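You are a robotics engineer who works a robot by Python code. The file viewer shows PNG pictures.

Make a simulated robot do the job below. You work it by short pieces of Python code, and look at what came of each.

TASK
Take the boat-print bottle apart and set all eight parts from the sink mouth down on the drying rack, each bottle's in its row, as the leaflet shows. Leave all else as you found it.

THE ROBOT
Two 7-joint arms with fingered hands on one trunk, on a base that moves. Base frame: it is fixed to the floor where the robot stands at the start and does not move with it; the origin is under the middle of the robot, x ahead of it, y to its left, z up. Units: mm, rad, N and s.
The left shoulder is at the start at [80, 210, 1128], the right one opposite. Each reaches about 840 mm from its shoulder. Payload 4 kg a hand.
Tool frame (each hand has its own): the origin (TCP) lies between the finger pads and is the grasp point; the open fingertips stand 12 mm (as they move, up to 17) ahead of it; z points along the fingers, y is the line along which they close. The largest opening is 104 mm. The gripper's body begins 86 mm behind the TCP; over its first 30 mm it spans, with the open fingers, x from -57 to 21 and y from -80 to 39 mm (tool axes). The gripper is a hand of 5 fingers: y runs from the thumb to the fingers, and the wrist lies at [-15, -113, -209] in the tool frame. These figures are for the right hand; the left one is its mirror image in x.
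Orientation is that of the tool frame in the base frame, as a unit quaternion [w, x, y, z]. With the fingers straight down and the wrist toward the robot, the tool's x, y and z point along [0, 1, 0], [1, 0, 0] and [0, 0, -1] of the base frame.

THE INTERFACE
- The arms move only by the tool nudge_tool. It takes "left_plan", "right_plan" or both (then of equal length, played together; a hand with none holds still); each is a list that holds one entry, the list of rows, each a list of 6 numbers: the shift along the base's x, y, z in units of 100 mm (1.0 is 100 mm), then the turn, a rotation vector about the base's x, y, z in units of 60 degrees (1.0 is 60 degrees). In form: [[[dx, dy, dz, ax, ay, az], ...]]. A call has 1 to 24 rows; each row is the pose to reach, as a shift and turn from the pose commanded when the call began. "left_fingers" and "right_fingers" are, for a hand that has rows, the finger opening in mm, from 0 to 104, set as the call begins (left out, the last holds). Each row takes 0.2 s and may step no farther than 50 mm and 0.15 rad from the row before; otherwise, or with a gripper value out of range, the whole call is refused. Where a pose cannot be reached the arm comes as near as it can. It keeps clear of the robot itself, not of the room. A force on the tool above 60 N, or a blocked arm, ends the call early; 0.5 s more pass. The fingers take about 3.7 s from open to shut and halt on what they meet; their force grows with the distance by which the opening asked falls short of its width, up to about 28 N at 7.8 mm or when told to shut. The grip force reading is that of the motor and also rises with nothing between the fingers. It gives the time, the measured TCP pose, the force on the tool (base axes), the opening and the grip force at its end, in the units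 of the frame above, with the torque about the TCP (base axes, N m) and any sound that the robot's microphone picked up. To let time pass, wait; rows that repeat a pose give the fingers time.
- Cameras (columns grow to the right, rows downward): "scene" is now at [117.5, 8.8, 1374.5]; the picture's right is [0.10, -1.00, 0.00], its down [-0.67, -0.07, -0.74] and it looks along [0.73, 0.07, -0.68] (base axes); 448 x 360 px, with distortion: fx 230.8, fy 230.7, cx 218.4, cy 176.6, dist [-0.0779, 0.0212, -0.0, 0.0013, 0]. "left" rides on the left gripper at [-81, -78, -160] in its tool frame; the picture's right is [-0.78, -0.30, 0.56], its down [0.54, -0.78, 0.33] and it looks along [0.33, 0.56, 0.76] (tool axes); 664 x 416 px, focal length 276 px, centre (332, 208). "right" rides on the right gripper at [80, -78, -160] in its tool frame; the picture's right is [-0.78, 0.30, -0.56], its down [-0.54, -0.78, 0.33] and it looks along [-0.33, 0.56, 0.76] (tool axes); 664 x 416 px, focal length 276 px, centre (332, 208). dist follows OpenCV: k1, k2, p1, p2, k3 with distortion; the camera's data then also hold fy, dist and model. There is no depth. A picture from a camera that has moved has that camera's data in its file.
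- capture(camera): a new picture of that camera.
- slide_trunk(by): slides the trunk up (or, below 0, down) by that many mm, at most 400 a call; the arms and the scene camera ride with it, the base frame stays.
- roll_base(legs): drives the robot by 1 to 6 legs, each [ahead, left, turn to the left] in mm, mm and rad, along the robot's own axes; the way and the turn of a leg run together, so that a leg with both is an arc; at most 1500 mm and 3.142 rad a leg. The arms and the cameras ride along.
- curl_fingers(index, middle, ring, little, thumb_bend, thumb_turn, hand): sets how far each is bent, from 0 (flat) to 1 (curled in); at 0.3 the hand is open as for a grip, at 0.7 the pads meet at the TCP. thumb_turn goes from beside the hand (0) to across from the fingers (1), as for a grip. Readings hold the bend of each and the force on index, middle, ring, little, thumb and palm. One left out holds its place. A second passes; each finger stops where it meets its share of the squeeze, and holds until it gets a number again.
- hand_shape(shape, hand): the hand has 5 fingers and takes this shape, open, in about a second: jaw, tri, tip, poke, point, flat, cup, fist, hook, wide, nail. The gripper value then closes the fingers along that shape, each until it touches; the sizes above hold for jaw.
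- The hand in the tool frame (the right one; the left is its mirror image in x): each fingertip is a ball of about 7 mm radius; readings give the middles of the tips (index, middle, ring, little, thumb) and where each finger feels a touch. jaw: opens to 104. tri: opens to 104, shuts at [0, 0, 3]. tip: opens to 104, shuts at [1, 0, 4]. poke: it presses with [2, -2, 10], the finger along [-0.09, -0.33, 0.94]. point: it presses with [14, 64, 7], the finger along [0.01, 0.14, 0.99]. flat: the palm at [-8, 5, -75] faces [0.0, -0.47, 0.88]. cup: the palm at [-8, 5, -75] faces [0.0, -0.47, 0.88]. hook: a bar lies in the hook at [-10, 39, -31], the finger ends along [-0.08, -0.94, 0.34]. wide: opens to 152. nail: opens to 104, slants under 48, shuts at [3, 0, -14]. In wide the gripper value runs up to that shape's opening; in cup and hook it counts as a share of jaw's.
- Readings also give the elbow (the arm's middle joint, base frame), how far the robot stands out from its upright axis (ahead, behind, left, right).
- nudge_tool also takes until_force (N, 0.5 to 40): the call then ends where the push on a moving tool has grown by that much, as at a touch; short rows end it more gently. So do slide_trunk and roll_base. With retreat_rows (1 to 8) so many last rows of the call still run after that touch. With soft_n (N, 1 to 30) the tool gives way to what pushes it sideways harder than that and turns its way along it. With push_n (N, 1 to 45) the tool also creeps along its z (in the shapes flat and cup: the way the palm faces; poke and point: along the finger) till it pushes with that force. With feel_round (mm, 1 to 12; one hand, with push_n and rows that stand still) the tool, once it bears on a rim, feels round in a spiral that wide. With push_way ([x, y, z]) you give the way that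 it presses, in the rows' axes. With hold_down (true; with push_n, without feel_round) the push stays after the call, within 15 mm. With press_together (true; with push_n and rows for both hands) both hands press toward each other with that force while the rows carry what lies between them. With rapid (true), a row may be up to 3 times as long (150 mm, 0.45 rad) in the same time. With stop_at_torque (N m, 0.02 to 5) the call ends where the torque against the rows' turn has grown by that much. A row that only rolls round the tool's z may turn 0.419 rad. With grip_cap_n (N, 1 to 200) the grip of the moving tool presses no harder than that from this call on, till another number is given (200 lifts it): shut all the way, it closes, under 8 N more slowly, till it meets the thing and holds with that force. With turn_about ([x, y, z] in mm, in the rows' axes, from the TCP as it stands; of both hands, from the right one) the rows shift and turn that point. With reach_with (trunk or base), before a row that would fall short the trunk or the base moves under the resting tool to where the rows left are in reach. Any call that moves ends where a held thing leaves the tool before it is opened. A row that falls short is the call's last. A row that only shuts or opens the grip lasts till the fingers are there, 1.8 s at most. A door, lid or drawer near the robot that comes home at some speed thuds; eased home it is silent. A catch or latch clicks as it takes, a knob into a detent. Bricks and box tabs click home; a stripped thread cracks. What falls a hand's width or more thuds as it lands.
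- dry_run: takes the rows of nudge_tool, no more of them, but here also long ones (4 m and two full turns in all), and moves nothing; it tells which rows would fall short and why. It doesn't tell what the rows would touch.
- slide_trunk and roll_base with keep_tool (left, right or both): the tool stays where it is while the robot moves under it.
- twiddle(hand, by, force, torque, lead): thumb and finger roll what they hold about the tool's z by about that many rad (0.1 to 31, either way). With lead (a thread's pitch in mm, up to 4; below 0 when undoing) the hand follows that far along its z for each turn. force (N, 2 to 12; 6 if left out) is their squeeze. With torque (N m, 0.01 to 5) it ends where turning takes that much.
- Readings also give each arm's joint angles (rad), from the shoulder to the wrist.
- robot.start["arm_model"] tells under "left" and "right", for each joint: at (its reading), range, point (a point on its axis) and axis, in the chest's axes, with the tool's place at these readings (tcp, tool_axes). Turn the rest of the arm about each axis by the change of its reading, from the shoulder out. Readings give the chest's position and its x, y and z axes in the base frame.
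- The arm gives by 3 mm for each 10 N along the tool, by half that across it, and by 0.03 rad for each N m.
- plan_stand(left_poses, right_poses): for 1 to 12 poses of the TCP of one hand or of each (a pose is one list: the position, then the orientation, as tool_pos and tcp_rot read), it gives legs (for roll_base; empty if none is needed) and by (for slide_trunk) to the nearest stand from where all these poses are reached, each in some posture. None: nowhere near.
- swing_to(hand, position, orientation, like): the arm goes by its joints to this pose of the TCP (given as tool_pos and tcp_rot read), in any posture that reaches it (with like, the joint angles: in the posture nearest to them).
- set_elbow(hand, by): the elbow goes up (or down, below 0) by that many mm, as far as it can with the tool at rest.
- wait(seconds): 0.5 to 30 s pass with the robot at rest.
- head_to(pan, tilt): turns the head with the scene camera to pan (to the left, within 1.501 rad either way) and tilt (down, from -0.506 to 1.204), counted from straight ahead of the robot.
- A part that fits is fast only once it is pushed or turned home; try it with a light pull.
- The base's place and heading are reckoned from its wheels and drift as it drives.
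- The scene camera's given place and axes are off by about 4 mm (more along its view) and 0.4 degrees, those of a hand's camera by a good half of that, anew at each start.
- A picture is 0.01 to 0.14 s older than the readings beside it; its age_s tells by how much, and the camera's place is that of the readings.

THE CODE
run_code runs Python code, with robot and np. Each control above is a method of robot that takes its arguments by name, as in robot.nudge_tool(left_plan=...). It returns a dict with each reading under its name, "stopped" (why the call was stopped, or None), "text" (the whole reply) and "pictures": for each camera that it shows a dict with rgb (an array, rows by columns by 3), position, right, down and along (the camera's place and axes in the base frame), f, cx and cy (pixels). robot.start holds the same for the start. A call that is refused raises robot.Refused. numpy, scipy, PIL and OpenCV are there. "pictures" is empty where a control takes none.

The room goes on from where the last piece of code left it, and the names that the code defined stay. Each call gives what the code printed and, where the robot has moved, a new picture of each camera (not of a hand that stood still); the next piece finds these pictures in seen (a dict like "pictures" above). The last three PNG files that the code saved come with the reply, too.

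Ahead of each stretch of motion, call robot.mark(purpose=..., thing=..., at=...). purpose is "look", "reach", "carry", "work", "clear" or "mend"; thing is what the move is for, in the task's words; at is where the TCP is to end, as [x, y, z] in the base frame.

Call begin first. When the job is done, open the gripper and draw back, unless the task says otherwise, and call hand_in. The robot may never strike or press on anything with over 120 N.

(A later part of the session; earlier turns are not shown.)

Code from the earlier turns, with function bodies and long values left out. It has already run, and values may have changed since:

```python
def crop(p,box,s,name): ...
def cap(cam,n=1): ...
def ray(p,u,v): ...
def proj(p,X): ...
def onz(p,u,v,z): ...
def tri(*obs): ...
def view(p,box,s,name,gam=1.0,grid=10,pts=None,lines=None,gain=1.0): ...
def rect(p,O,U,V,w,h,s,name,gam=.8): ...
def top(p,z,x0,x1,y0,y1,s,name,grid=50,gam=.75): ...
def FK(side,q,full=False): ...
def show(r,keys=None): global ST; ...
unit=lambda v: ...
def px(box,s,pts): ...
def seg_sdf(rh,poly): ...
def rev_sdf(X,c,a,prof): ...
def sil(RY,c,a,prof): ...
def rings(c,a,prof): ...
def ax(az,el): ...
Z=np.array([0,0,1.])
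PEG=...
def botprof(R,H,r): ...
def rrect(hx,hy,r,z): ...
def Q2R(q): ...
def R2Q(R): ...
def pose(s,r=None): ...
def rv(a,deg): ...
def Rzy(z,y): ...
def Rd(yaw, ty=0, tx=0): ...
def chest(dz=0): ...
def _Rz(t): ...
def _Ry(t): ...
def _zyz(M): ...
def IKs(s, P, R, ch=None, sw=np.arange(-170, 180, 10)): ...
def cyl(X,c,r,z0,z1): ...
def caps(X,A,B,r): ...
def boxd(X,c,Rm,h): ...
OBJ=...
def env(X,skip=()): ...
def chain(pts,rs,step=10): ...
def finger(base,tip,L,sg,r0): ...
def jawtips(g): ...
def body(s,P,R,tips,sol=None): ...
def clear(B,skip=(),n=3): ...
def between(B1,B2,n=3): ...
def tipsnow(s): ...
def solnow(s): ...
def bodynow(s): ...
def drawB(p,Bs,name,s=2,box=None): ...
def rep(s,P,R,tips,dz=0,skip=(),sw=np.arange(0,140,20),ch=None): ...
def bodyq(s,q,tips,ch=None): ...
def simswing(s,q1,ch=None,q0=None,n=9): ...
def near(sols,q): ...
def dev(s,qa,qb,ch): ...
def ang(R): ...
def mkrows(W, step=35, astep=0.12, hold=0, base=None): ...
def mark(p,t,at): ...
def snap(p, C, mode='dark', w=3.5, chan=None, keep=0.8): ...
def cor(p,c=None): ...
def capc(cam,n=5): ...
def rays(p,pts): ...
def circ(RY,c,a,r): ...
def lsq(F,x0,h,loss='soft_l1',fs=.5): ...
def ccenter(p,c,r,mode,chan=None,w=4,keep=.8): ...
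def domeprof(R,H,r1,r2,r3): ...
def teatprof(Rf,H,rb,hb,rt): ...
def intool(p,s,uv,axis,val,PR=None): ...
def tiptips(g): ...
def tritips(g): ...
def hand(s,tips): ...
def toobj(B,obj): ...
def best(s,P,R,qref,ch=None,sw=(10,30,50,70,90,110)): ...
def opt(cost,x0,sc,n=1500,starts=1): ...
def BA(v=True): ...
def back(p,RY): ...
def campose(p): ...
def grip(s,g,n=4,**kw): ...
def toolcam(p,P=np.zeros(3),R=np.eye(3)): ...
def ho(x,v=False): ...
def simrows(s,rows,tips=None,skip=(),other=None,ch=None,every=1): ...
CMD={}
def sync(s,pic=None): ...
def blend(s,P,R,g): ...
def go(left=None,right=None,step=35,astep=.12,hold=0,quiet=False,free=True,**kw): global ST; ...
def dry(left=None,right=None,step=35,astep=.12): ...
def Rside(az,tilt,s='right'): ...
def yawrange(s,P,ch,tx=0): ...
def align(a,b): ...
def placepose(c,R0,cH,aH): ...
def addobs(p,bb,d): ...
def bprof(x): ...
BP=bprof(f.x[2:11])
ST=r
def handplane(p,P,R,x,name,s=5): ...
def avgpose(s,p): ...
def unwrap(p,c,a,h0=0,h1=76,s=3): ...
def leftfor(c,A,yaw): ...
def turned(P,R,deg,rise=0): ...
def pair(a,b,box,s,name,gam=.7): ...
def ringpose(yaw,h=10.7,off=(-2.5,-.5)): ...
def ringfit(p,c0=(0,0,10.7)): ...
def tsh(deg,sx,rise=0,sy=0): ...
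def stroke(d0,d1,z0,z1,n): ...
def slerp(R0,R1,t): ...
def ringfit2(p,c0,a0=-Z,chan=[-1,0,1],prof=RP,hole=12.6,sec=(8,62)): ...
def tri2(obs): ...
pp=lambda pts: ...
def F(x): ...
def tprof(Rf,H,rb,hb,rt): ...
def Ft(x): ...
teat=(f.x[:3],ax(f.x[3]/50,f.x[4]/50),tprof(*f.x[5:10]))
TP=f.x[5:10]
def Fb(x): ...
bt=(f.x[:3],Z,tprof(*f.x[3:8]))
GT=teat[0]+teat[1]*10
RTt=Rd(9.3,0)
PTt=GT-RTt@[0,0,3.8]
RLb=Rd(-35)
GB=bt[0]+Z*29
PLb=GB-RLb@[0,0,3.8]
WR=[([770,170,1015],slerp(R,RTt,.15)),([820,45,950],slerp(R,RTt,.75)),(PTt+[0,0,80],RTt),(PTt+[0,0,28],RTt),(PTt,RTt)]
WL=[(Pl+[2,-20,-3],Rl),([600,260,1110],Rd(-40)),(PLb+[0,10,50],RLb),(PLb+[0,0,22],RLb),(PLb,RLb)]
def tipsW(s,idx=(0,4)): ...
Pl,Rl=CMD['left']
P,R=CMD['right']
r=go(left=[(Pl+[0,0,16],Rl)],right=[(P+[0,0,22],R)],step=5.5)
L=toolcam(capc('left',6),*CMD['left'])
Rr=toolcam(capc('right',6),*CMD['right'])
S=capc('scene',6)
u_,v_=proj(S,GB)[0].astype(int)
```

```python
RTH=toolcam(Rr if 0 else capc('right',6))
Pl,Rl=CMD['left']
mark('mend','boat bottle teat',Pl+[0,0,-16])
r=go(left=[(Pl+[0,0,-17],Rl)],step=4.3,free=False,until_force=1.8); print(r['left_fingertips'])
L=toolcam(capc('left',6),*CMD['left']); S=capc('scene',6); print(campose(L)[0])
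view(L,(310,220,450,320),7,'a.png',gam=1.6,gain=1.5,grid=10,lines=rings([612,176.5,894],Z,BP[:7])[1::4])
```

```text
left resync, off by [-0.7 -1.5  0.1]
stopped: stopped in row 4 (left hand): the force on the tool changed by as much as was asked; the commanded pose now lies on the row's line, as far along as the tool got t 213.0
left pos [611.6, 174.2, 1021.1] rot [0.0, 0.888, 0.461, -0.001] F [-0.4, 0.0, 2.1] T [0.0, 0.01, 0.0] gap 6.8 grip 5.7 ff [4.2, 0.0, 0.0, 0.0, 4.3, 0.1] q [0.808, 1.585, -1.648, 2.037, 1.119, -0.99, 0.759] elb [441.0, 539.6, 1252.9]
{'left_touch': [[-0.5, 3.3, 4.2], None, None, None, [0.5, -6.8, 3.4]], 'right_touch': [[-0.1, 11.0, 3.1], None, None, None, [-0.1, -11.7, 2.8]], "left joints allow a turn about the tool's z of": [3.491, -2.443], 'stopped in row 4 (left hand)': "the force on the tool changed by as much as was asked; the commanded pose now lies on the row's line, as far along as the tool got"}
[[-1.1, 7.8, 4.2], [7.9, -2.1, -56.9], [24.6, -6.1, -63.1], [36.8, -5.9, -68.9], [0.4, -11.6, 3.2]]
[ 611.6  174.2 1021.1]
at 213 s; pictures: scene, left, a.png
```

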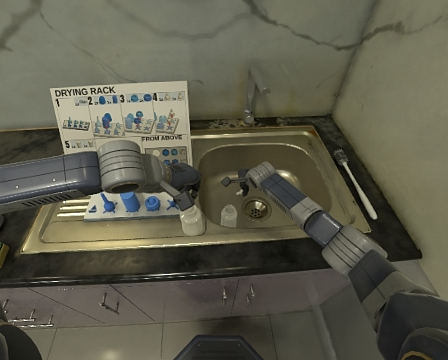

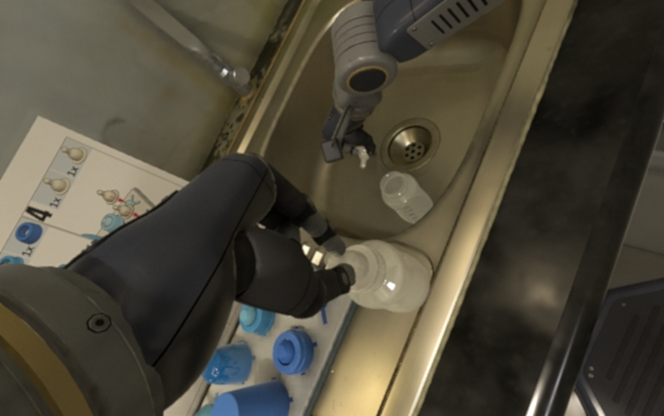

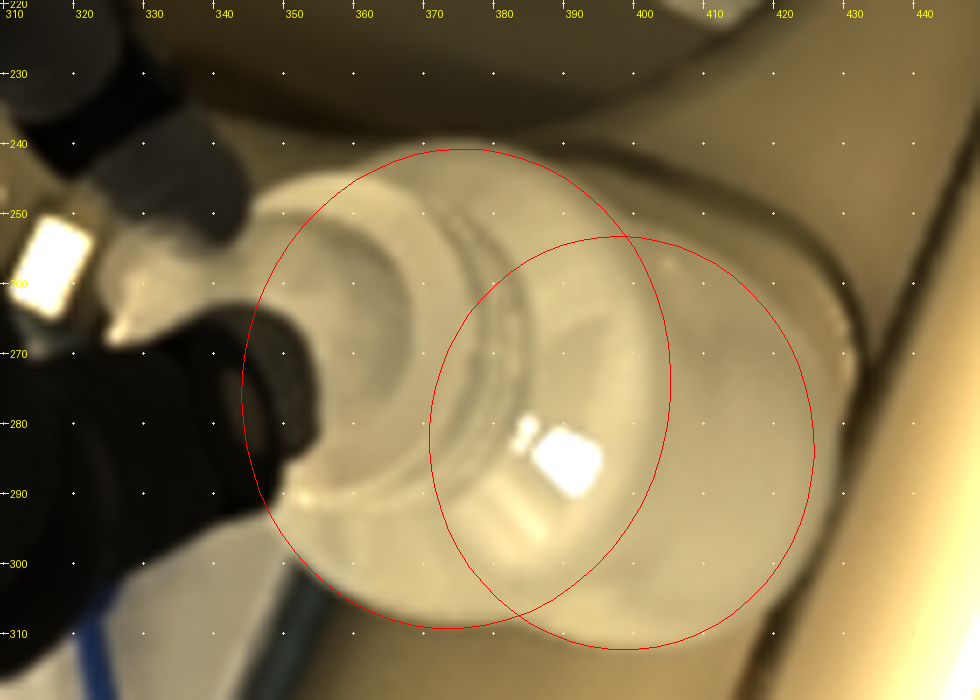

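```python
OT=rays(RTH,px((270,220),11,[(255,261),(200,292),(174,360),(200,422),(260,444),(340,466),(400,530),(435,585),(310,272),(370,310),(430,323),(500,303),(580,290),(800,268),(836,300),(820,410),(780,550),(745,650)]))
c0=RTt.T@(teat[0]-PTt); a0=RTt.T@teat[1]; u=unit(np.cross(a0,[0,1,0])); v=np.cross(a0,u)
def F(x):
    a=unit(a0+u*x[3]/50+v*x[4]/50); c=x[:3]
    return np.r_[sil(OT,c,a,teat[2]),((c+a*9)[1]+.5)*1.0,((c+a*9)[2]-3.5)*.5]
f=lsq(F,np.r_[c0,0,0],.15); tC=f.x[:3]; tA=unit(a0+u*f.x[3]/50+v*f.x[4]/50); print(tC,tA,c0,a0,np.abs(f.fun).mean())
view(RTH,(270,220,360,300),11,'b.png',gam=.7,grid=10,lines=rings(tC,tA,teat[2]))
qR=np.array(ST['right_joint angles']); qL=np.array(ST['left_joint angles'])
res=[]
for H in ([690,150,1040],[700,170,1060],[720,140,1030]):
  for az in (80,95,110):
    for tl in (0,-10):
        R_=Rside(az,tl); P_=np.array(H,float); a=R_@tA; g=P_+R_@(tC+tA*28.5)
        sr=[o for o in IKs('right',P_,R_,None,[30,50]) if o['q'][5]<0]
        if not sr: continue
        o=min(sr,key=lambda o:np.linalg.norm(o['q']-qR)); BR=body('right',P_,R_,tiptips(36),o)
        for yw in (-100,-85,-70,-55,-40,-25):
            RL=align(Z,a)@Rd(yw); PL=g-RL@[0,-1.5,3.8]; sl=[k for k in IKs('left',PL,RL,None,[60,80]) if k['q'][5]<0]
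            if not sl: continue
            k=min(sl,key=lambda o:np.linalg.norm(o['q']-qL)); b=between(body('left',PL,RL,tiptips(24),k),BR,2)
            if H[0]==690 or (az==95 and tl==0): print(H,az,tl,yw,'R',o['q'].round(1),'%.2f'%o['mg'],clear(BR,(),1),'L',k['q'].round(1),b)
```

```text
0, 'thb', 'thb'), (10.7, 'idx', 'idx')]
[690, 150, 1040] 80 0 -40 R [ 0.9  0.4 -1.5  1.7  1.3 -0.2  0.7] 0.90 [(28.3, 'thb', 'bteat')] L [ 0.9  1.4 -1.5  1.7  1.6 -0.8  0.2] [(4.6, 'thb', 'thb'), (7.2, 'idx', 'idx')]
[690, 150, 1040] 80 0 -25 R [ 0.9  0.4 -1.5  1.7  1.3 -0.2  0.7] 0.90 [(28.3, 'thb', 'bteat')] L [ 0.8  1.4 -1.5  1.8  1.3 -0.9  0.7] [(1.9, 'thb', 'thb'), (4.8, 'idx', 'idx')]
[690, 150, 1040] 80 -10 -100 R [ 0.9  0.4 -1.6  1.6  2.8 -0.2 -0.7] 0.04 [(27.7, 'thb', 'bteat')] L [ 0.5  1.3 -1.1  1.2  1.9 -1.5 -1.1] [(17.9, 'idx', 'thb'), (18.8, 'thb', 'thb')]
[690, 150, 1040] 80 -10 -85 R [ 0.9  0.4 -1.6  1.6  2.8 -0.2 -0.7] 0.04 [(27.7, 'thb', 'bteat')] L [ 0.6  1.2 -1.2  1.4  1.8 -1.3 -0.8] [(15.4, 'thb', 'thb'), (18.7, 'idx', 'idx')]
[690, 150, 1040] 80 -10 -70 R [ 0.9  0.4 -1.6  1.6  2.8 -0.2 -0.7] 0.04 [(27.7, 'thb', 'bteat')] L [ 0.7  1.2 -1.2  1.5  1.6 -1.2 -0.5] [(11.7, 'thb', 'thb'), (14.6, 'idx', 'idx')]
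[690, 150, 1040] 80 -10 -55 R [ 0.9  0.4 -1.6  1.6  2.8 -0.2 -0.7] 0.04 [(27.7, 'thb', 'bteat')] L [ 0.8  1.4 -1.4  1.6  1.6 -0.9 -0.1] [(8.0, 'thb', 'thb'), (10.6, 'idx', 'idx')]
[690, 150, 1040] 80 -10 -40 R [ 0.9  0.4 -1.6  1.6  2.8 -0.2 -0.7] 0.04 [(27.7, 'thb', 'bteat')] L [ 0.8  1.4 -1.4  1.7  1.4 -0.9  0.3] [(4.6, 'thb', 'thb'), (7.1, 'idx', 'idx')]
[690, 150, 1040] 80 -10 -25 R [ 0.9  0.4 -1.6  1.6  2.8 -0.2 -0.7] 0.04 [(27.7, 'thb', 'bteat')] L [ 0.7  1.4 -1.4  1.8  1.1 -1.   0.7] [(1.9, 'thb', 'thb'), (4.8, 'idx', 'idx')]
[690, 150, 1040] 95 0 -100 R [ 0.7  0.5 -1.2  1.5  1.8 -0.6  0.2] 1.01 [(31.6, 'thb', 'bteat')] L [ 0.6  1.2 -1.2  1.3  2.  -1.4 -1.3] [(13.6, 'idx', 'thb'), (19.2, 'thb', 'idx')]
[690, 150, 1040] 95 0 -85 R [ 0.7  0.5 -1.2  1.5  1.8 -0.6  0.2] 1.01 [(31.6, 'thb', 'bteat')] L [ 0.7  1.2 -1.2  1.4  1.9 -1.2 -1. ] [(17.8, 'idx', 'thb'), (18.9, 'thb', 'thb')]
[690, 150, 1040] 95 0 -70 R [ 0.7  0.5 -1.2  1.5  1.8 -0.6  0.2] 1.01 [(31.6, 'thb', 'bteat')] L [ 0.8  1.2 -1.2  1.6  1.7 -1.1 -0.7] [(15.4, 'thb', 'thb'), (18.8, 'idx', 'idx')]
[690, 150, 1040] 95 0 -55 R [ 0.7  0.5 -1.2  1.5  1.8 -0.6  0.2] 1.01 [(31.6, 'thb', 'bteat')] L [ 0.8  1.1 -1.3  1.7  1.5 -1.  -0.3] [(11.7, 'thb', 'thb'), (14.7, 'idx', 'idx')]
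[690, 150, 1040] 95 0 -40 R [ 0.7  0.5 -1.2  1.5  1.8 -0.6  0.2] 1.01 [(31.6, 'thb', 'bteat')] L [ 0.9  1.4 -1.5  1.8  1.4 -0.7  0.2] [(8.0, 'thb', 'thb'), (10.7, 'idx', 'idx')]
[690, 150, 1040] 95 0 -25 R [ 0.7  0.5 -1.2  1.5  1.8 -0.6  0.2] 1.01 [(31.6, 'thb', 'bteat')] L [ 0.9  1.4 -1.5  1.9  1.1 -0.8  0.7] [(4.6, 'thb', 'thb'), (7.2, 'idx', 'idx')]
[690, 150, 1040] 95 -10 -100 R [ 0.7  0.4 -1.2  1.4  2.3 -0.6 -0.1] 0.59 [(26.5, 'fore', 'counter')] L [ 0.5  1.3 -1.1  1.3  1.8 -1.4 -1.1] [(13.7, 'idx', 'thb'), (19.3, 'thb', 'idx')]
[690, 150, 1040] 95 -10 -85 R [ 0.7  0.4 -1.2  1.4  2.3 -0.6 -0.1] 0.59 [(26.5, 'fore', 'counter')] L [ 0.6  1.2 -1.2  1.4  1.7 -1.3 -0.8] [(17.9, 'idx', 'thb'), (18.8, 'thb', 'thb')]
[690, 150, 1040] 95 -10 -70 R [ 0.7  0.4 -1.2  1.4  2.3 -0.6 -0.1] 0.59 [(26.5, 'fore', 'counter')] L [ 0.7  1.2 -1.2  1.6  1.6 -1.2 -0.5] [(15.4, 'thb', 'thb'), (18.7, 'idx', 'idx')]
[690, 150, 1040] 95 -10 -55 R [ 0.7  0.4 -1.2  1.4  2.3 -0.6 -0.1] 0.59 [(26.5, 'fore', 'counter')] L [ 0.8  1.4 -1.5  1.7  1.6 -0.9 -0.1] [(11.7, 'thb', 'thb'), (14.6, 'idx', 'idx')]
[690, 150, 1040] 95 -10 -40 R [ 0.7  0.4 -1.2  1.4  2.3 -0.6 -0.1] 0.59 [(26.5, 'fore', 'counter')] L [ 0.8  1.4 -1.5  1.8  1.3 -0.9  0.4] [(8.0, 'thb', 'thb'), (10.6, 'idx', 'idx')]
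[690, 150, 1040] 95 -10 -25 R [ 0.7  0.4 -1.2  1.4  2.3 -0.6 -0.1] 0.59 [(26.5, 'fore', 'counter')] L [ 0.7  1.4 -1.5  1.8  1.1 -1.   0.8] [(4.6, 'thb', 'thb'), (7.1, 'idx', 'idx')]
[690, 150, 1040] 110 0 -100 R [ 0.5  0.6 -0.9  1.3  2.  -0.9  0.1] 0.88 [(35.4, 'thb', 'bteat')] L [ 0.7  1.2 -1.2  1.4  1.9 -1.3 -1.2] [(9.5, 'idx', 'thb'), (15.5, 'thb', 'idx')]
[690, 150, 1040] 110 0 -85 R [ 0.5  0.6 -0.9  1.3  2.  -0.9  0.1] 0.88 [(35.4, 'thb', 'bteat')] L [ 0.8  1.2 -1.2  1.5  1.8 -1.1 -1. ] [(13.6, 'idx', 'thb'), (19.2, 'thb', 'idx')]
[690, 150, 1040] 110 0 -70 R [ 0.5  0.6 -0.9  1.3  2.  -0.9  0.1] 0.88 [(35.4, 'thb', 'bteat')] L [ 0.8  1.1 -1.3  1.6  1.6 -1.  -0.6] [(17.8, 'idx', 'thb'), (18.9, 'thb', 'thb')]
[690, 150, 1040] 110 0 -55 R [ 0.5  0.6 -0.9  1.3  2.  -0.9  0.1] 0.88 [(35.4, 'thb', 'bteat')] L [ 0.9  1.4 -1.5  1.8  1.6 -0.7 -0.2] [(15.4, 'thb', 'thb'), (18.8, 'idx', 'idx')]
[690, 150, 1040] 110 0 -40 R [ 0.5  0.6 -0.9  1.3  2.  -0.9  0.1] 0.88 [(35.4, 'thb', 'bteat')] L [ 0.9  1.4 -1.5  1.9  1.2 -0.7  0.4] [(11.7, 'thb', 'thb'), (14.7, 'idx', 'idx')]
[690, 150, 1040] 110 0 -25 R [ 0.5  0.6 -0.9  1.3  2.  -0.9  0.1] 0.88 [(35.4, 'thb', 'bteat')] L [ 0.9  1.4 -1.5  1.9  0.9 -0.8  0.8] [(8.0, 'thb', 'thb'), (10.7, 'idx', 'idx')]
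[690, 150, 1040] 110 -10 -100 R [ 0.5  0.5 -0.9  1.2  2.2 -0.9 -0.1] 0.64 [(29.5, 'fore', 'counter')] L [ 0.6  1.3 -1.1  1.3  1.8 -1.4 -1.1] [(9.6, 'idx', 'thb'), (15.5, 'thb', 'idx')]
[690, 150, 1040] 110 -10 -85 R [ 0.5  0.5 -0.9  1.2  2.2 -0.9 -0.1] 0.64 [(29.5, 'fore', 'counter')] L [ 0.6  1.2 -1.2  1.5  1.7 -1.3 -0.8] [(13.7, 'idx', 'thb'), (19.3, 'thb', 'idx')]
[690, 150, 1040] 110 -10 -70 R [ 0.5  0.5 -0.9  1.2  2.2 -0.9 -0.1] 0.64 [(29.5, 'fore', 'counter')] L [ 0.8  1.4 -1.4  1.6  1.8 -0.9 -0.5] [(17.9, 'idx', 'thb'), (18.8, 'thb', 'thb')]
[690, 150, 1040] 110 -10 -55 R [ 0.5  0.5 -0.9  1.2  2.2 -0.9 -0.1] 0.64 [(29.5, 'fore', 'counter')] L [ 0.8  1.4 -1.5  1.7  1.5 -0.9 -0.1] [(15.4, 'thb', 'thb'), (18.7, 'idx', 'idx')]
[690, 150, 1040] 110 -10 -40 R [ 0.5  0.5 -0.9  1.2  2.2 -0.9 -0.1] 0.64 [(29.5, 'fore', 'counter')] L [ 0.8  1.4 -1.5  1.8  1.2 -0.9  0.4] [(11.7, 'thb', 'thb'), (14.6, 'idx', 'idx')]
[690, 150, 1040] 110 -10 -25 R [ 0.5  0.5 -0.9  1.2  2.2 -0.9 -0.1] 0.64 [(29.5, 'fore', 'counter')] L [ 0.7  1.4 -1.5  1.9  1.  -1.1  0.8] [(8.0, 'thb', 'thb'), (10.6, 'idx', 'idx')]
[700, 170, 1060] 95 0 -100 R [ 0.6  0.5 -1.1  1.5  1.8 -0.5  0.3] 1.07 [(42.6, 'thb', 'bteat')] L [ 0.6  1.3 -1.1  1.2  2.  -1.4 -1.3] [(13.6, 'idx', 'thb'), (19.2, 'thb', 'idx')]
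[700, 170, 1060] 95 0 -85 R [ 0.6  0.5 -1.1  1.5  1.8 -0.5  0.3] 1.07 [(42.6, 'thb', 'bteat')] L [ 0.7  1.2 -1.2  1.4  1.9 -1.3 -1. ] [(17.8, 'idx', 'thb'), (18.9, 'thb', 'thb')]
[700, 170, 1060] 95 0 -70 R [ 0.6  0.5 -1.1  1.5  1.8 -0.5  0.3] 1.07 [(42.6, 'thb', 'bteat')] L [ 0.8  1.2 -1.2  1.5  1.8 -1.1 -0.7] [(15.4, 'thb', 'thb'), (18.8, 'idx', 'idx')]
[700, 170, 1060] 95 0 -55 R [ 0.6  0.5 -1.1  1.5  1.8 -0.5  0.3] 1.07 [(42.6, 'thb', 'bteat')] L [ 0.8  1.2 -1.2  1.6  1.6 -1.  -0.3] [(11.7, 'thb', 'thb'), (14.7, 'idx', 'idx')]
[700, 170, 1060] 95 0 -40 R [ 0.6  0.5 -1.1  1.5  1.8 -0.5  0.3] 1.07 [(42.6, 'thb', 'bteat')] L [ 0.9  1.4 -1.5  1.7  1.5 -0.8  0.1] [(8.0, 'thb', 'thb'), (10.7, 'idx', 'idx')]
[700, 170, 1060] 95 0 -25 R [ 0.6  0.5 -1.1  1.5  1.8 -0.5  0.3] 1.07 [(42.6, 'thb', 'bteat')] L [ 0.9  1.4 -1.5  1.8  1.2 -0.8  0.6] [(4.6, 'thb', 'thb'), (7.2, 'idx', 'idx')]
[720, 140, 1030] 95 0 -100 R [ 0.6  0.5 -1.1  1.4  1.9 -0.6  0.1] 0.92 [(38.8, 'fore', 'counter')] L [ 0.5  1.2 -1.2  1.1  2.  -1.4 -1.3] [(13.6, 'idx', 'thb'), (19.2, 'thb', 'idx')]
[720, 140, 1030] 95 0 -85 R [ 0.6  0.5 -1.1  1.4  1.9 -0.6  0.1] 0.92 [(38.8, 'fore', 'counter')] L [ 0.6  1.2 -1.2  1.3  1.9 -1.2 -1. ] [(17.8, 'idx', 'thb'), (18.9, 'thb', 'thb')]
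[720, 140, 1030] 95 0 -70 R [ 0.6  0.5 -1.1  1.4  1.9 -0.6  0.1] 0.92 [(38.8, 'fore', 'counter')] L [ 0.7  1.2 -1.2  1.4  1.7 -1.1 -0.7] [(15.4, 'thb', 'thb'), (18.8, 'idx', 'idx')]
[720, 140, 1030] 95 0 -55 R [ 0.6  0.5 -1.1  1.4  1.9 -0.6  0.1] 0.92 [(38.8, 'fore', 'counter')] L [ 0.7  1.1 -1.2  1.5  1.5 -1.  -0.3] [(11.7, 'thb', 'thb'), (14.7, 'idx', 'idx')]
[720, 140, 1030] 95 0 -40 R [ 0.6  0.5 -1.1  1.4  1.9 -0.6  0.1] 0.92 [(38.8, 'fore', 'counter')] L [ 0.8  1.4 -1.5  1.7  1.4 -0.7  0.2] [(8.0, 'thb', 'thb'), (10.7, 'idx', 'idx')]
[720, 140, 1030] 95 0 -25 R [ 0.6  0.5 -1.1  1.4  1.9 -0.6  0.1] 0.92 [(38.8, 'fore', 'counter')] L [ 0.8  1.4 -1.5  1.7  1.1 -0.8  0.7] [(4.6, 'thb', 'thb'), (7.2, 'idx', 'idx')]
at 213 s; pictures: b.png
```

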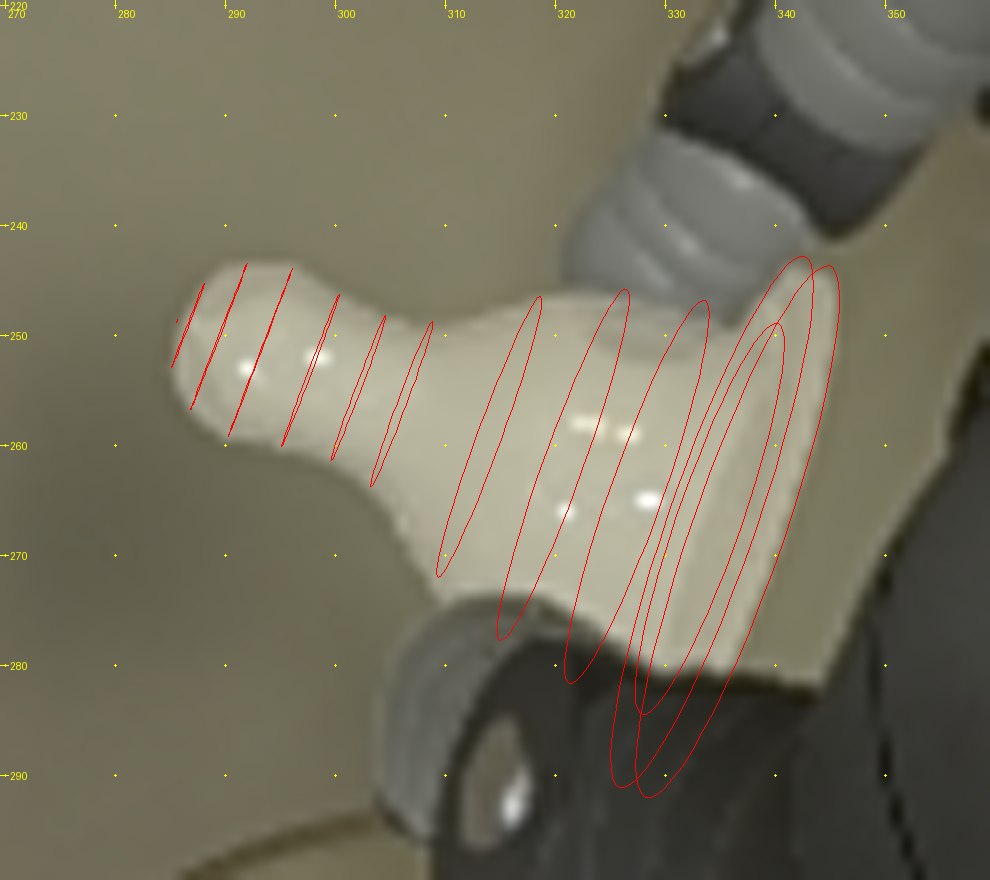

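```python
print(tC,tA)
PHo=np.array([725,150,1040.]); RHo=Rside(108,-4); a=RHo@tA; g=PHo+RHo@(tC+tA*28.5)
RLh=align(Z,a)@Rd(-55); PLh=g-RLh@[0,-1.5,3.8]
P,R=CMD['right']; Pl,Rl=CMD['left']
WR=[([828,12,860],slerp(R,RHo,.05)),([790,55,970],slerp(R,RHo,.5)),(PHo+[8,-12,-6],slerp(R,RHo,.95)),(PHo,RHo)]
WL=[(Pl+[0,0,35],Rl),([640,178,1100],slerp(Rl,RLh,.4)),(PLh+a*55+[-10,0,0],RLh),(PLh+a*24,RLh)]
rows=dry(left=WL,right=WR,step=[28,35,35,18],astep=.14); simrows('right',rows['right'],every=2); simrows('left',rows['left'],tips=tiptips(26),every=3)
print([between(body('left',*a_,tiptips(26)),body('right',*b,tiptips(20)),1)[0][0] for a_,b in zip(rows['left'],rows['right'])])
```

```text
[-11.609  -1.151   1.348] [ 0.939 -0.04   0.34 ]
17 rows: ['every row is in reach']
0 [833.  10. 806.] sw 50 [ 0.24  0.89 -1.1   0.83  0.53 -0.79  0.44] dq 0.09 mg 0.79 [(19.7, 'thb', 'pteat'), (55.6, 'thb', 'floor')] 
2 [828.  12. 860.] sw 50 [ 0.32  0.93 -1.1   0.99  0.62 -0.92  0.44] dq 0.07 mg 0.95 [(69.1, 'idx', 'counter'), (73.6, 'idx', 'pteat')] 
4 [815.  26. 897.] sw 40 [ 0.36  0.88 -0.91  1.06  0.81 -0.99  0.29] dq 0.10 mg 1.02 [(75.9, 'thb', 'pbottle'), (83.6, 'idx', 'counter')] 
6 [803.  41. 933.] sw 35 [ 0.4   0.86 -0.81  1.09  1.04 -1.04  0.21] dq 0.10 mg 0.97 [(84.0, 'fore', 'counter'), (87.9, 'thb', 'pbottle')] 
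8 [790.  55. 970.] sw 35 [ 0.45  0.86 -0.81  1.09  1.31 -1.05  0.18] dq 0.13 mg 0.96 [(85.8, 'fore', 'counter'), (113.7, 'thb', 'pbottle')] 
10 [771.  83. 991.] sw 30 [ 0.43  0.78 -0.74  1.1   1.49 -1.05  0.14] dq 0.12 mg 0.96 [(71.5, 'fore', 'counter'), (113.2, 'idx', 'leaflet')] 
12 [ 752.  110. 1013.] sw 25 [ 0.38  0.69 -0.66  1.1   1.66 -1.04  0.1 ] dq 0.10 mg 0.96 [(55.9, 'fore', 'counter'), (107.3, 'thb', 'bbottle')] 
14 [ 733.  138. 1034.] sw 25 [ 0.36  0.63 -0.7   1.09  1.92 -0.99  0.03] dq 0.14 mg 0.94 [(43.3, 'fore', 'counter'), (83.3, 'thb', 'bteat')] 
16 [ 725.  150. 1040.] sw 25 [ 0.34  0.6  -0.72  1.09  2.02 -0.96 -0.  ] dq 0.05 mg 0.84 [(38.1, 'fore', 'counter'), (72.3, 'thb', 'bteat')] 
0 [ 612.  174. 1033.] sw 95 [ 0.8   1.63 -1.63  2.03  1.17 -0.98  0.76] dq 0.05 mg 0.53 [(-7.1, 'thb', 'bteat'), (46.3, 'thb', 'bbottle')] 
3 [ 616.  175. 1063.] sw 95 [ 0.83  1.69 -1.55  2.02  1.29 -0.99  0.68] dq 0.05 mg 0.48 [(21.6, 'thb', 'bteat'), (76.6, 'thb', 'bbottle')] 
6 [ 631.  177. 1085.] sw 95 [ 0.87  1.71 -1.51  1.97  1.42 -0.91  0.51] dq 0.06 mg 0.45 [(42.4, 'thb', 'bteat'), (97.4, 'thb', 'bbottle')] 
9 [ 651.  177. 1102.] sw 95 [ 0.9   1.73 -1.5   1.89  1.57 -0.82  0.29] dq 0.09 mg 0.44 [(58.3, 'thb', 'bteat'), (112.8, 'thb', 'bbottle')] 
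12 [ 682.  174. 1109.] sw 90 [ 0.88  1.64 -1.48  1.76  1.71 -0.78 -0.02] dq 0.10 mg 0.52 [(72.5, 'thb', 'bteat'), (120.6, 'thb', 'bbottle')] 
15 [ 710.  168. 1098.] sw 80 [ 0.82  1.48 -1.41  1.63  1.71 -0.83 -0.22] dq 0.03 mg 0.68 [(81.2, 'thb', 'bteat'), (118.9, 'thb', 'bbottle')] 
16 [ 717.  164. 1083.] sw 80 [ 0.8   1.45 -1.44  1.6   1.69 -0.81 -0.24] dq 0.03 mg 0.71 [(77.8, 'thb', 'bteat'), (109.2, 'thb', 'bbottle')] 
[109.7, 100.8, 94.0, 94.7, 101.2, 111.7, 124.5, 138.2, 151.9, 154.4, 143.1, 121.0, 100.0, 81.4, 67.0, 48.3, 30.0]
at 213 s; pictures: scene
```

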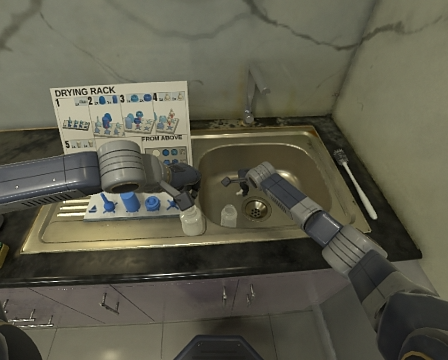

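```python
OBJ.pop('pteat')
r=grip('left',28,n=1)
if r['left_finger_gap']>20:
    mark('carry','plain bottle teat',PHo)
    r=go(left=WL,right=WR,step=[28,35,35,18],astep=.14); print(r['left_fingertips'],r['right_fingertips'])
L0=capc('left',6); R0_=capc('right',6); print(campose(L0)[0]-CMD['left'][0],campose(R0_)[0]-CMD['right'][0])
L=toolcam(L0,*CMD['left']); Rr=toolcam(R0_,*CMD['right']); S=capc('scene',6)
P,R=CMD['right']; tw=(P+R@tC,R@tA,teat[2]); tp=np.r_[tipsW('left'),tipsW('right')]
view(L,(310,220,410,310),10,'a.png',gam=.9,grid=10,lines=rings(*tw)[::3],pts=tp)
view(Rr,(220,190,360,310),7,'b.png',gam=.9,grid=10,lines=rings(*tw)[::3],pts=tp)
```

```text
stopped: None t 214.7
left pos [612.0, 175.7, 1021.9] rot [0.0, 0.888, 0.461, -0.001] F [0.0, -1.6, 0.4] T [0.01, 0.01, -0.03] gap 27.8 grip 0.1 ff [0.0, 0.0, 0.0, 0.0, 0.0, 0.0] q [0.81, 1.585, -1.648, 2.035, 1.119, -0.988, 0.757] elb [441.3, 542.5, 1254.2]
{'left_mean force': [-0.03, 0.04, 0.48], 'right_mean force': [-0.04, 0.28, -0.01], 'right_touch': [[0.1, 11.0, 4.0], None, None, None, [-0.3, -12.2, 3.4]], "left joints allow a turn about the tool's z of": [3.491, -2.443]}
[[0.8, 20.8, 3.8], [8.9, -2.9, -48.1], [24.9, -8.2, -55.9], [35.5, -9.4, -63.1], [0.0, -21.8, 3.0]]
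stopped: None t 218.6
left pos [717.5, 166.0, 1082.5] rot [0.138, 0.944, 0.297, 0.023] F [0.6, -0.7, 0.2] T [-0.02, -0.02, 0.0] gap 27.8 grip 0.1 ff [0.0, 0.0, 0.0, 0.1, 0.1, 0.0] q [0.801, 1.417, -1.403, 1.607, 1.651, -0.841, -0.237] elb [439.9, 536.2, 1201.7]
right pos [726.1, 149.5, 1041.0] rot [0.591, -0.404, -0.549, -0.432] F [0.2, 0.1, 0.4] T [0.01, 0.03, -0.01] gap 19.7 grip 5.3 ff [4.7, 0.1, 0.0, 0.0, 4.7, 0.0] q [0.223, 0.548, -0.487, 1.11, 1.866, -1.021, 0.045] elb [384.2, -152.2, 981.3]
{'right_touch': [[-0.5, 11.6, 4.0], None, None, None, [0.8, -11.7, 2.3]], "left joints allow a turn about the tool's z of": [2.618, -3.142], "right joints allow a turn about the tool's z of": [2.094, -1.047]}
[[0.8, 20.8, 3.8], [8.9, -3.6, -48.6], [25.1, -6.5, -56.1], [35.7, -8.4, -62.7], [0.0, -21.8, 3.0]] [[0.7, 16.5, 4.1], [-7.5, -1.6, -57.0], [-25.2, -5.0, -63.6], [-36.8, -6.2, -69.0], [0.4, -17.4, 3.5]]
[ 1.072  1.321 -0.857] [-0.914  0.794 -0.488]
at 219 s; pictures: scene, right, left, a.png, b.png
```

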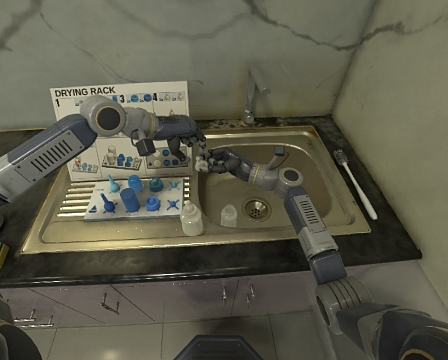

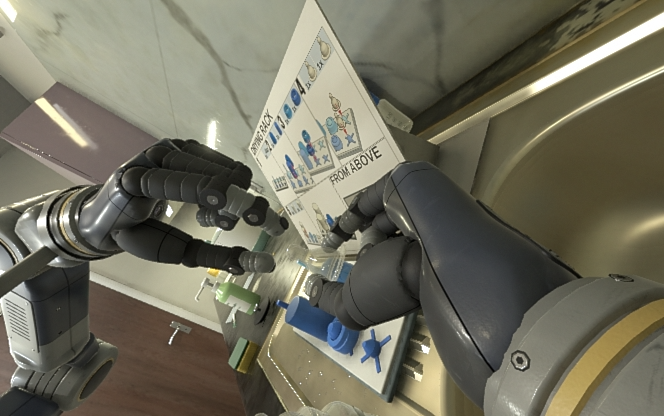

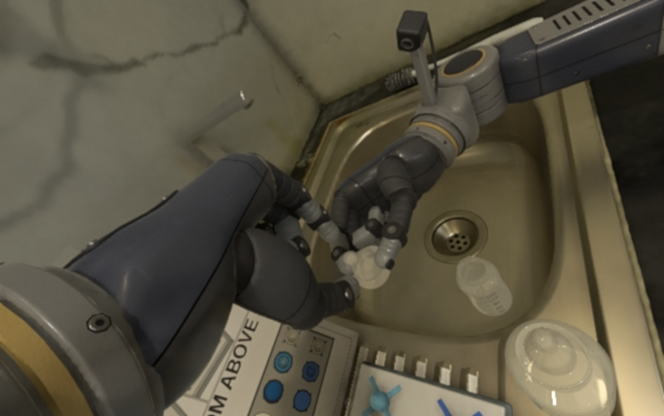

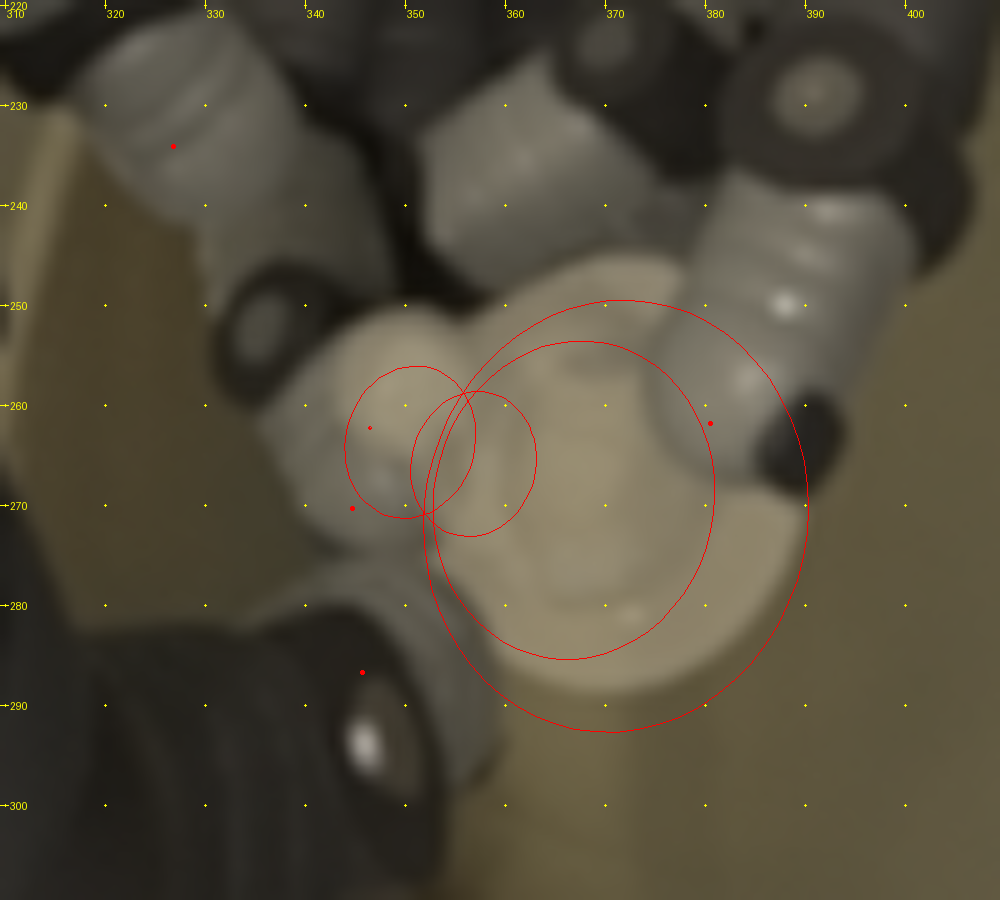

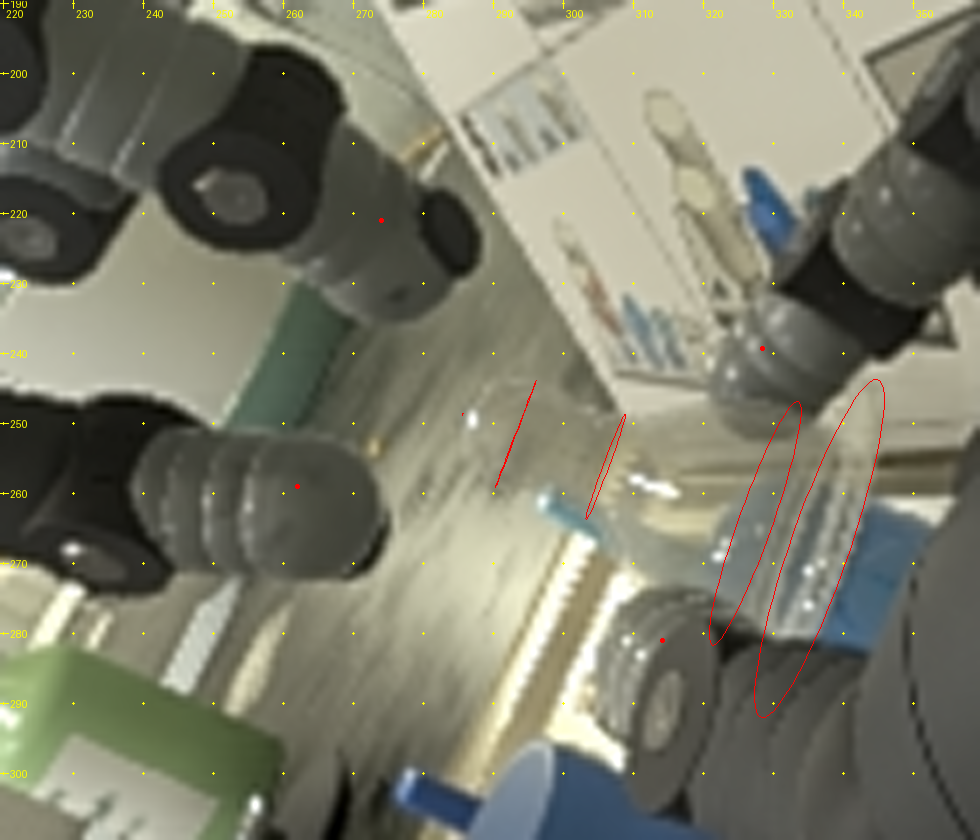

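```python
Pl,Rl=CMD['left']
tipR=proj(Rr,tw[0]+tw[1]*(TP[1]-TP[4]))[0]; flR=proj(Rr,tw[0])[0]; flL=proj(L,tw[0])[0]
off=np.array([-1.5,-2.5])
X1,e1=tri2([(Rr,tipR+off),(L,[350,258])]); X0,e0=tri2([(Rr,flR+off),(L,flL+[-.8,-4.2])])
print(Rl.T@(X1-Pl),e1,Rl.T@(X0-Pl),e0,np.linalg.norm(X1-X0), Rl.T@(tw[0]-Pl))
a=unit(unit(X1-X0)+tw[1]*.5); g=X1-a*4.5
RLh=align(-Rl[:,2],a)@Rl; PLh=g-RLh@[0,-1.2,3.8]; print(Rl.T@(PLh-Pl),np.degrees(ang(RLh@Rl.T)))
mark('reach','plain bottle teat',PLh)
r=go(left=[(PLh+a*12,RLh),(PLh,RLh)],step=8)
L=toolcam(capc('left',6),*CMD['left']); Rr=toolcam(capc('right',6),*CMD['right'])
tw2=(X1-a*(TP[1]-TP[4]),a,teat[2]); tp=np.r_[tipsW('left'),tipsW('right')]
view(L,(300,215,400,305),10,'a.png',gam=.9,grid=10,lines=rings(*tw2)[::3],pts=tp)
view(Rr,(240,200,360,310),8,'b.png',gam=.9,grid=10,lines=rings(*tw2)[::3],pts=tp)
```

```text
[-1.867  2.951 21.402] [0.3, 0.3] [-1.451  2.253 54.062] [0.3, 0.3] 32.66959276159981 [-0.225 -0.796 56.034]
[-1.862  4.141 22.12 ] 0.9467481929840239
stopped: None t 219.7
left pos [720.9, 155.5, 1063.6] rot [0.13, 0.946, 0.297, 0.024] F [0.8, -0.7, 0.1] T [-0.04, -0.03, 0.01] gap 27.8 grip 0.1 ff [0.1, 0.1, 0.0, 0.0, 0.1, 0.0] q [0.766, 1.393, -1.436, 1.593, 1.599, -0.812, -0.22] elb [447.0, 531.0, 1193.4]
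{'right_touch': [[-0.7, 9.9, 3.8], None, None, None, [-0.2, -12.1, 2.1]], "left joints allow a turn about the tool's z of": [2.618, -3.142]}
at 220 s; pictures: scene, left, a.png, b.png
```

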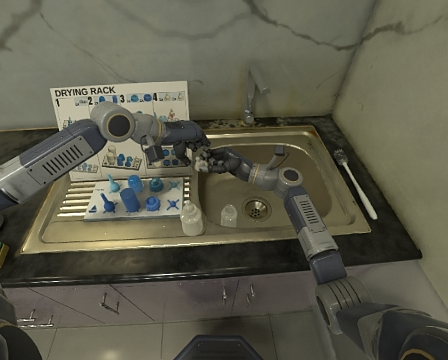

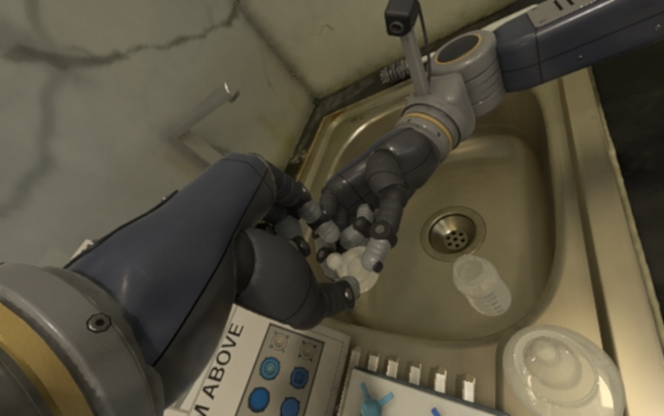

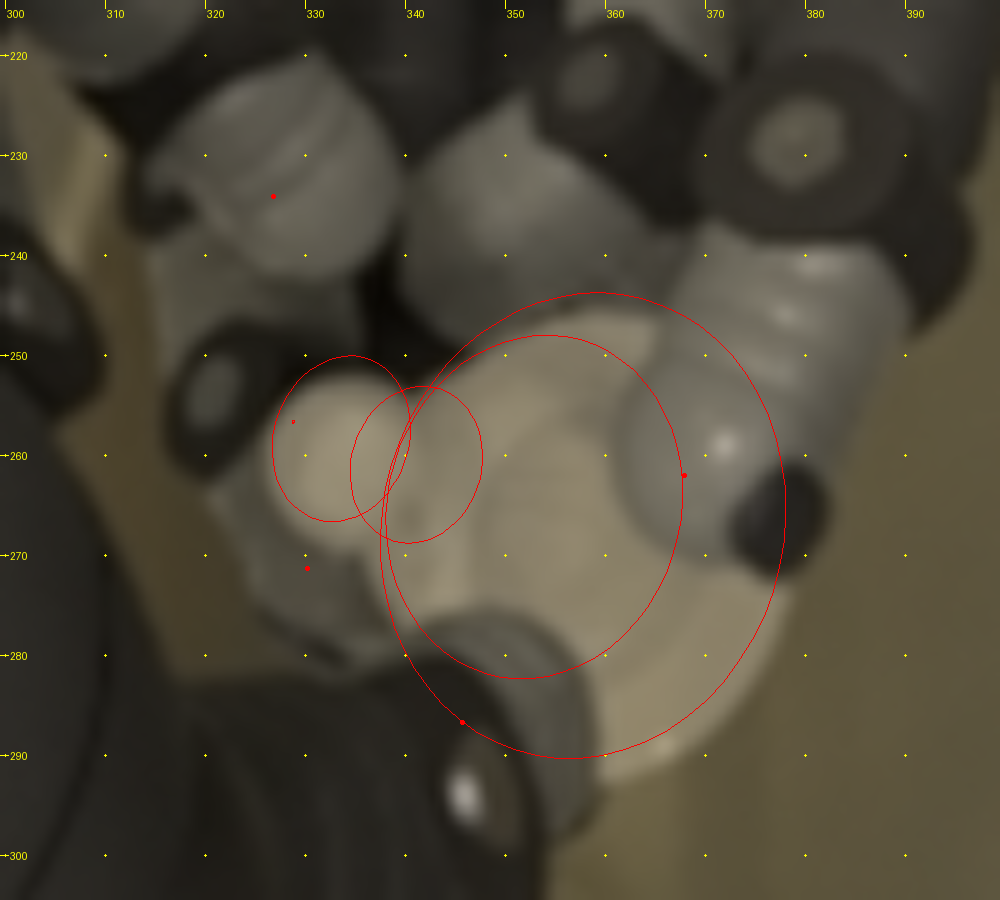

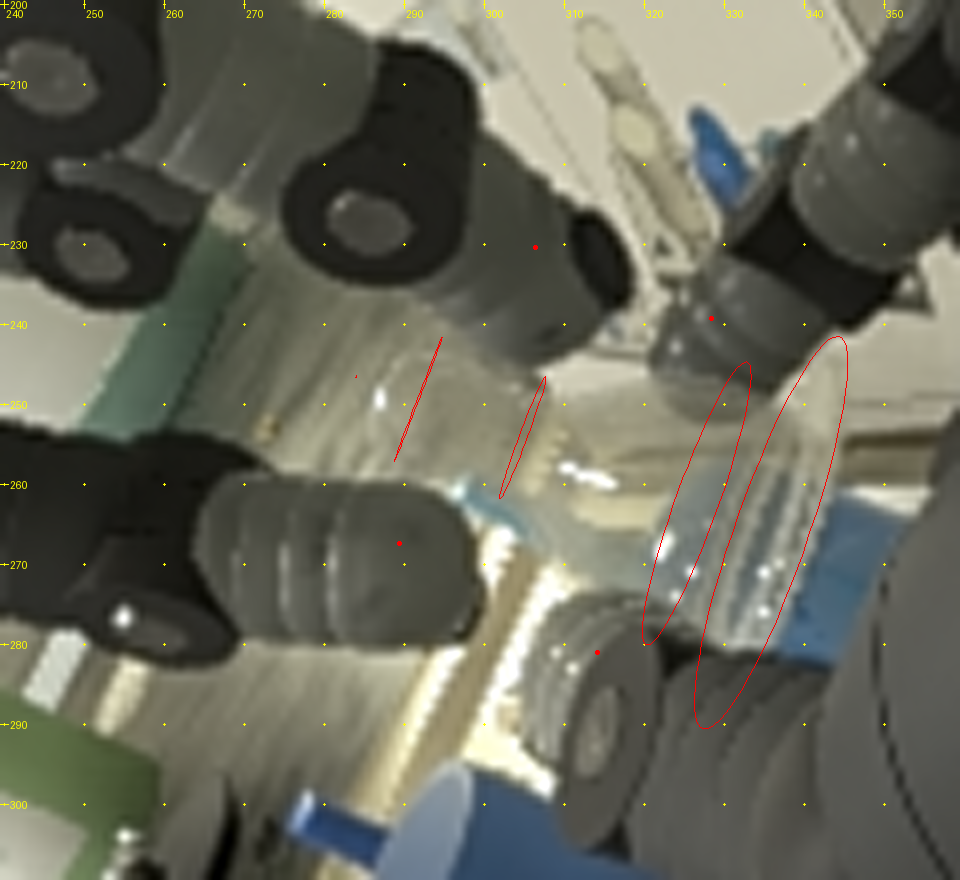

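```python
r=grip('left',0,n=2,grip_cap_n=5); show(r,['right'])
L=toolcam(capc('left',6),*CMD['left']); Rr=toolcam(capc('right',6),*CMD['right'])
view(L,(300,215,400,305),10,'a.png',gam=.9,grid=10,lines=rings(*tw2)[::3])
view(Rr,(240,200,360,310),8,'b.png',gam=.9,grid=10,lines=rings(*tw2)[::3])
```

```text
stopped: None t 221.6
left pos [720.7, 155.4, 1063.8] rot [0.13, 0.946, 0.297, 0.024] F [-2.1, 0.3, 0.6] T [-0.02, 0.02, -0.02] gap 2.0 grip 5.1 ff [4.9, 0.1, 0.0, 0.0, 4.9, 0.0] q [0.768, 1.393, -1.436, 1.593, 1.597, -0.812, -0.218] elb [447.0, 531.0, 1193.4]
{'left_mean force': [-0.16, -0.08, -0.03], 'left_touch': [[0.5, 4.0, 4.5], None, None, None, [1.5, -5.6, 3.3]], 'right_mean force': [0.23, 0.02, -0.16], 'right_touch': [[0.5, 11.2, 3.6], None, None, None, [-0.6, -12.2, 1.6]], "left joints allow a turn about the tool's z of": [2.618, -3.142]}
[[-1.1, 9.1, 5.4], [9.1, -3.8, -54.7], [24.4, -7.7, -61.6], [35.8, -7.0, -68.8], [-0.7, -11.0, 3.7]]
stopped: None t 221.6
right pos [726.4, 149.7, 1040.9] rot [0.592, -0.404, -0.549, -0.431] F [1.3, 0.7, 0.4] T [-0.05, 0.02, -0.02] gap 20.5 grip 4.6 ff [4.9, 0.0, 0.0, 0.0, 4.1, 0.0] q [0.223, 0.548, -0.487, 1.11, 1.864, -1.019, 0.047] elb [384.2, -152.2, 981.3]
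{'left_mean force': [-0.16, -0.08, -0.03], 'left_touch': [[0.5, 4.0, 4.5], None, None, None, [1.5, -5.6, 3.3]], 'right_mean force': [0.23, 0.02, -0.16], 'right_touch': [[0.5, 11.2, 3.6], None, None, None, [-0.6, -12.2, 1.6]], "left joints allow a turn about the tool's z of": [2.618, -3.142]}
at 222 s; pictures: scene, left, a.png, b.png
```

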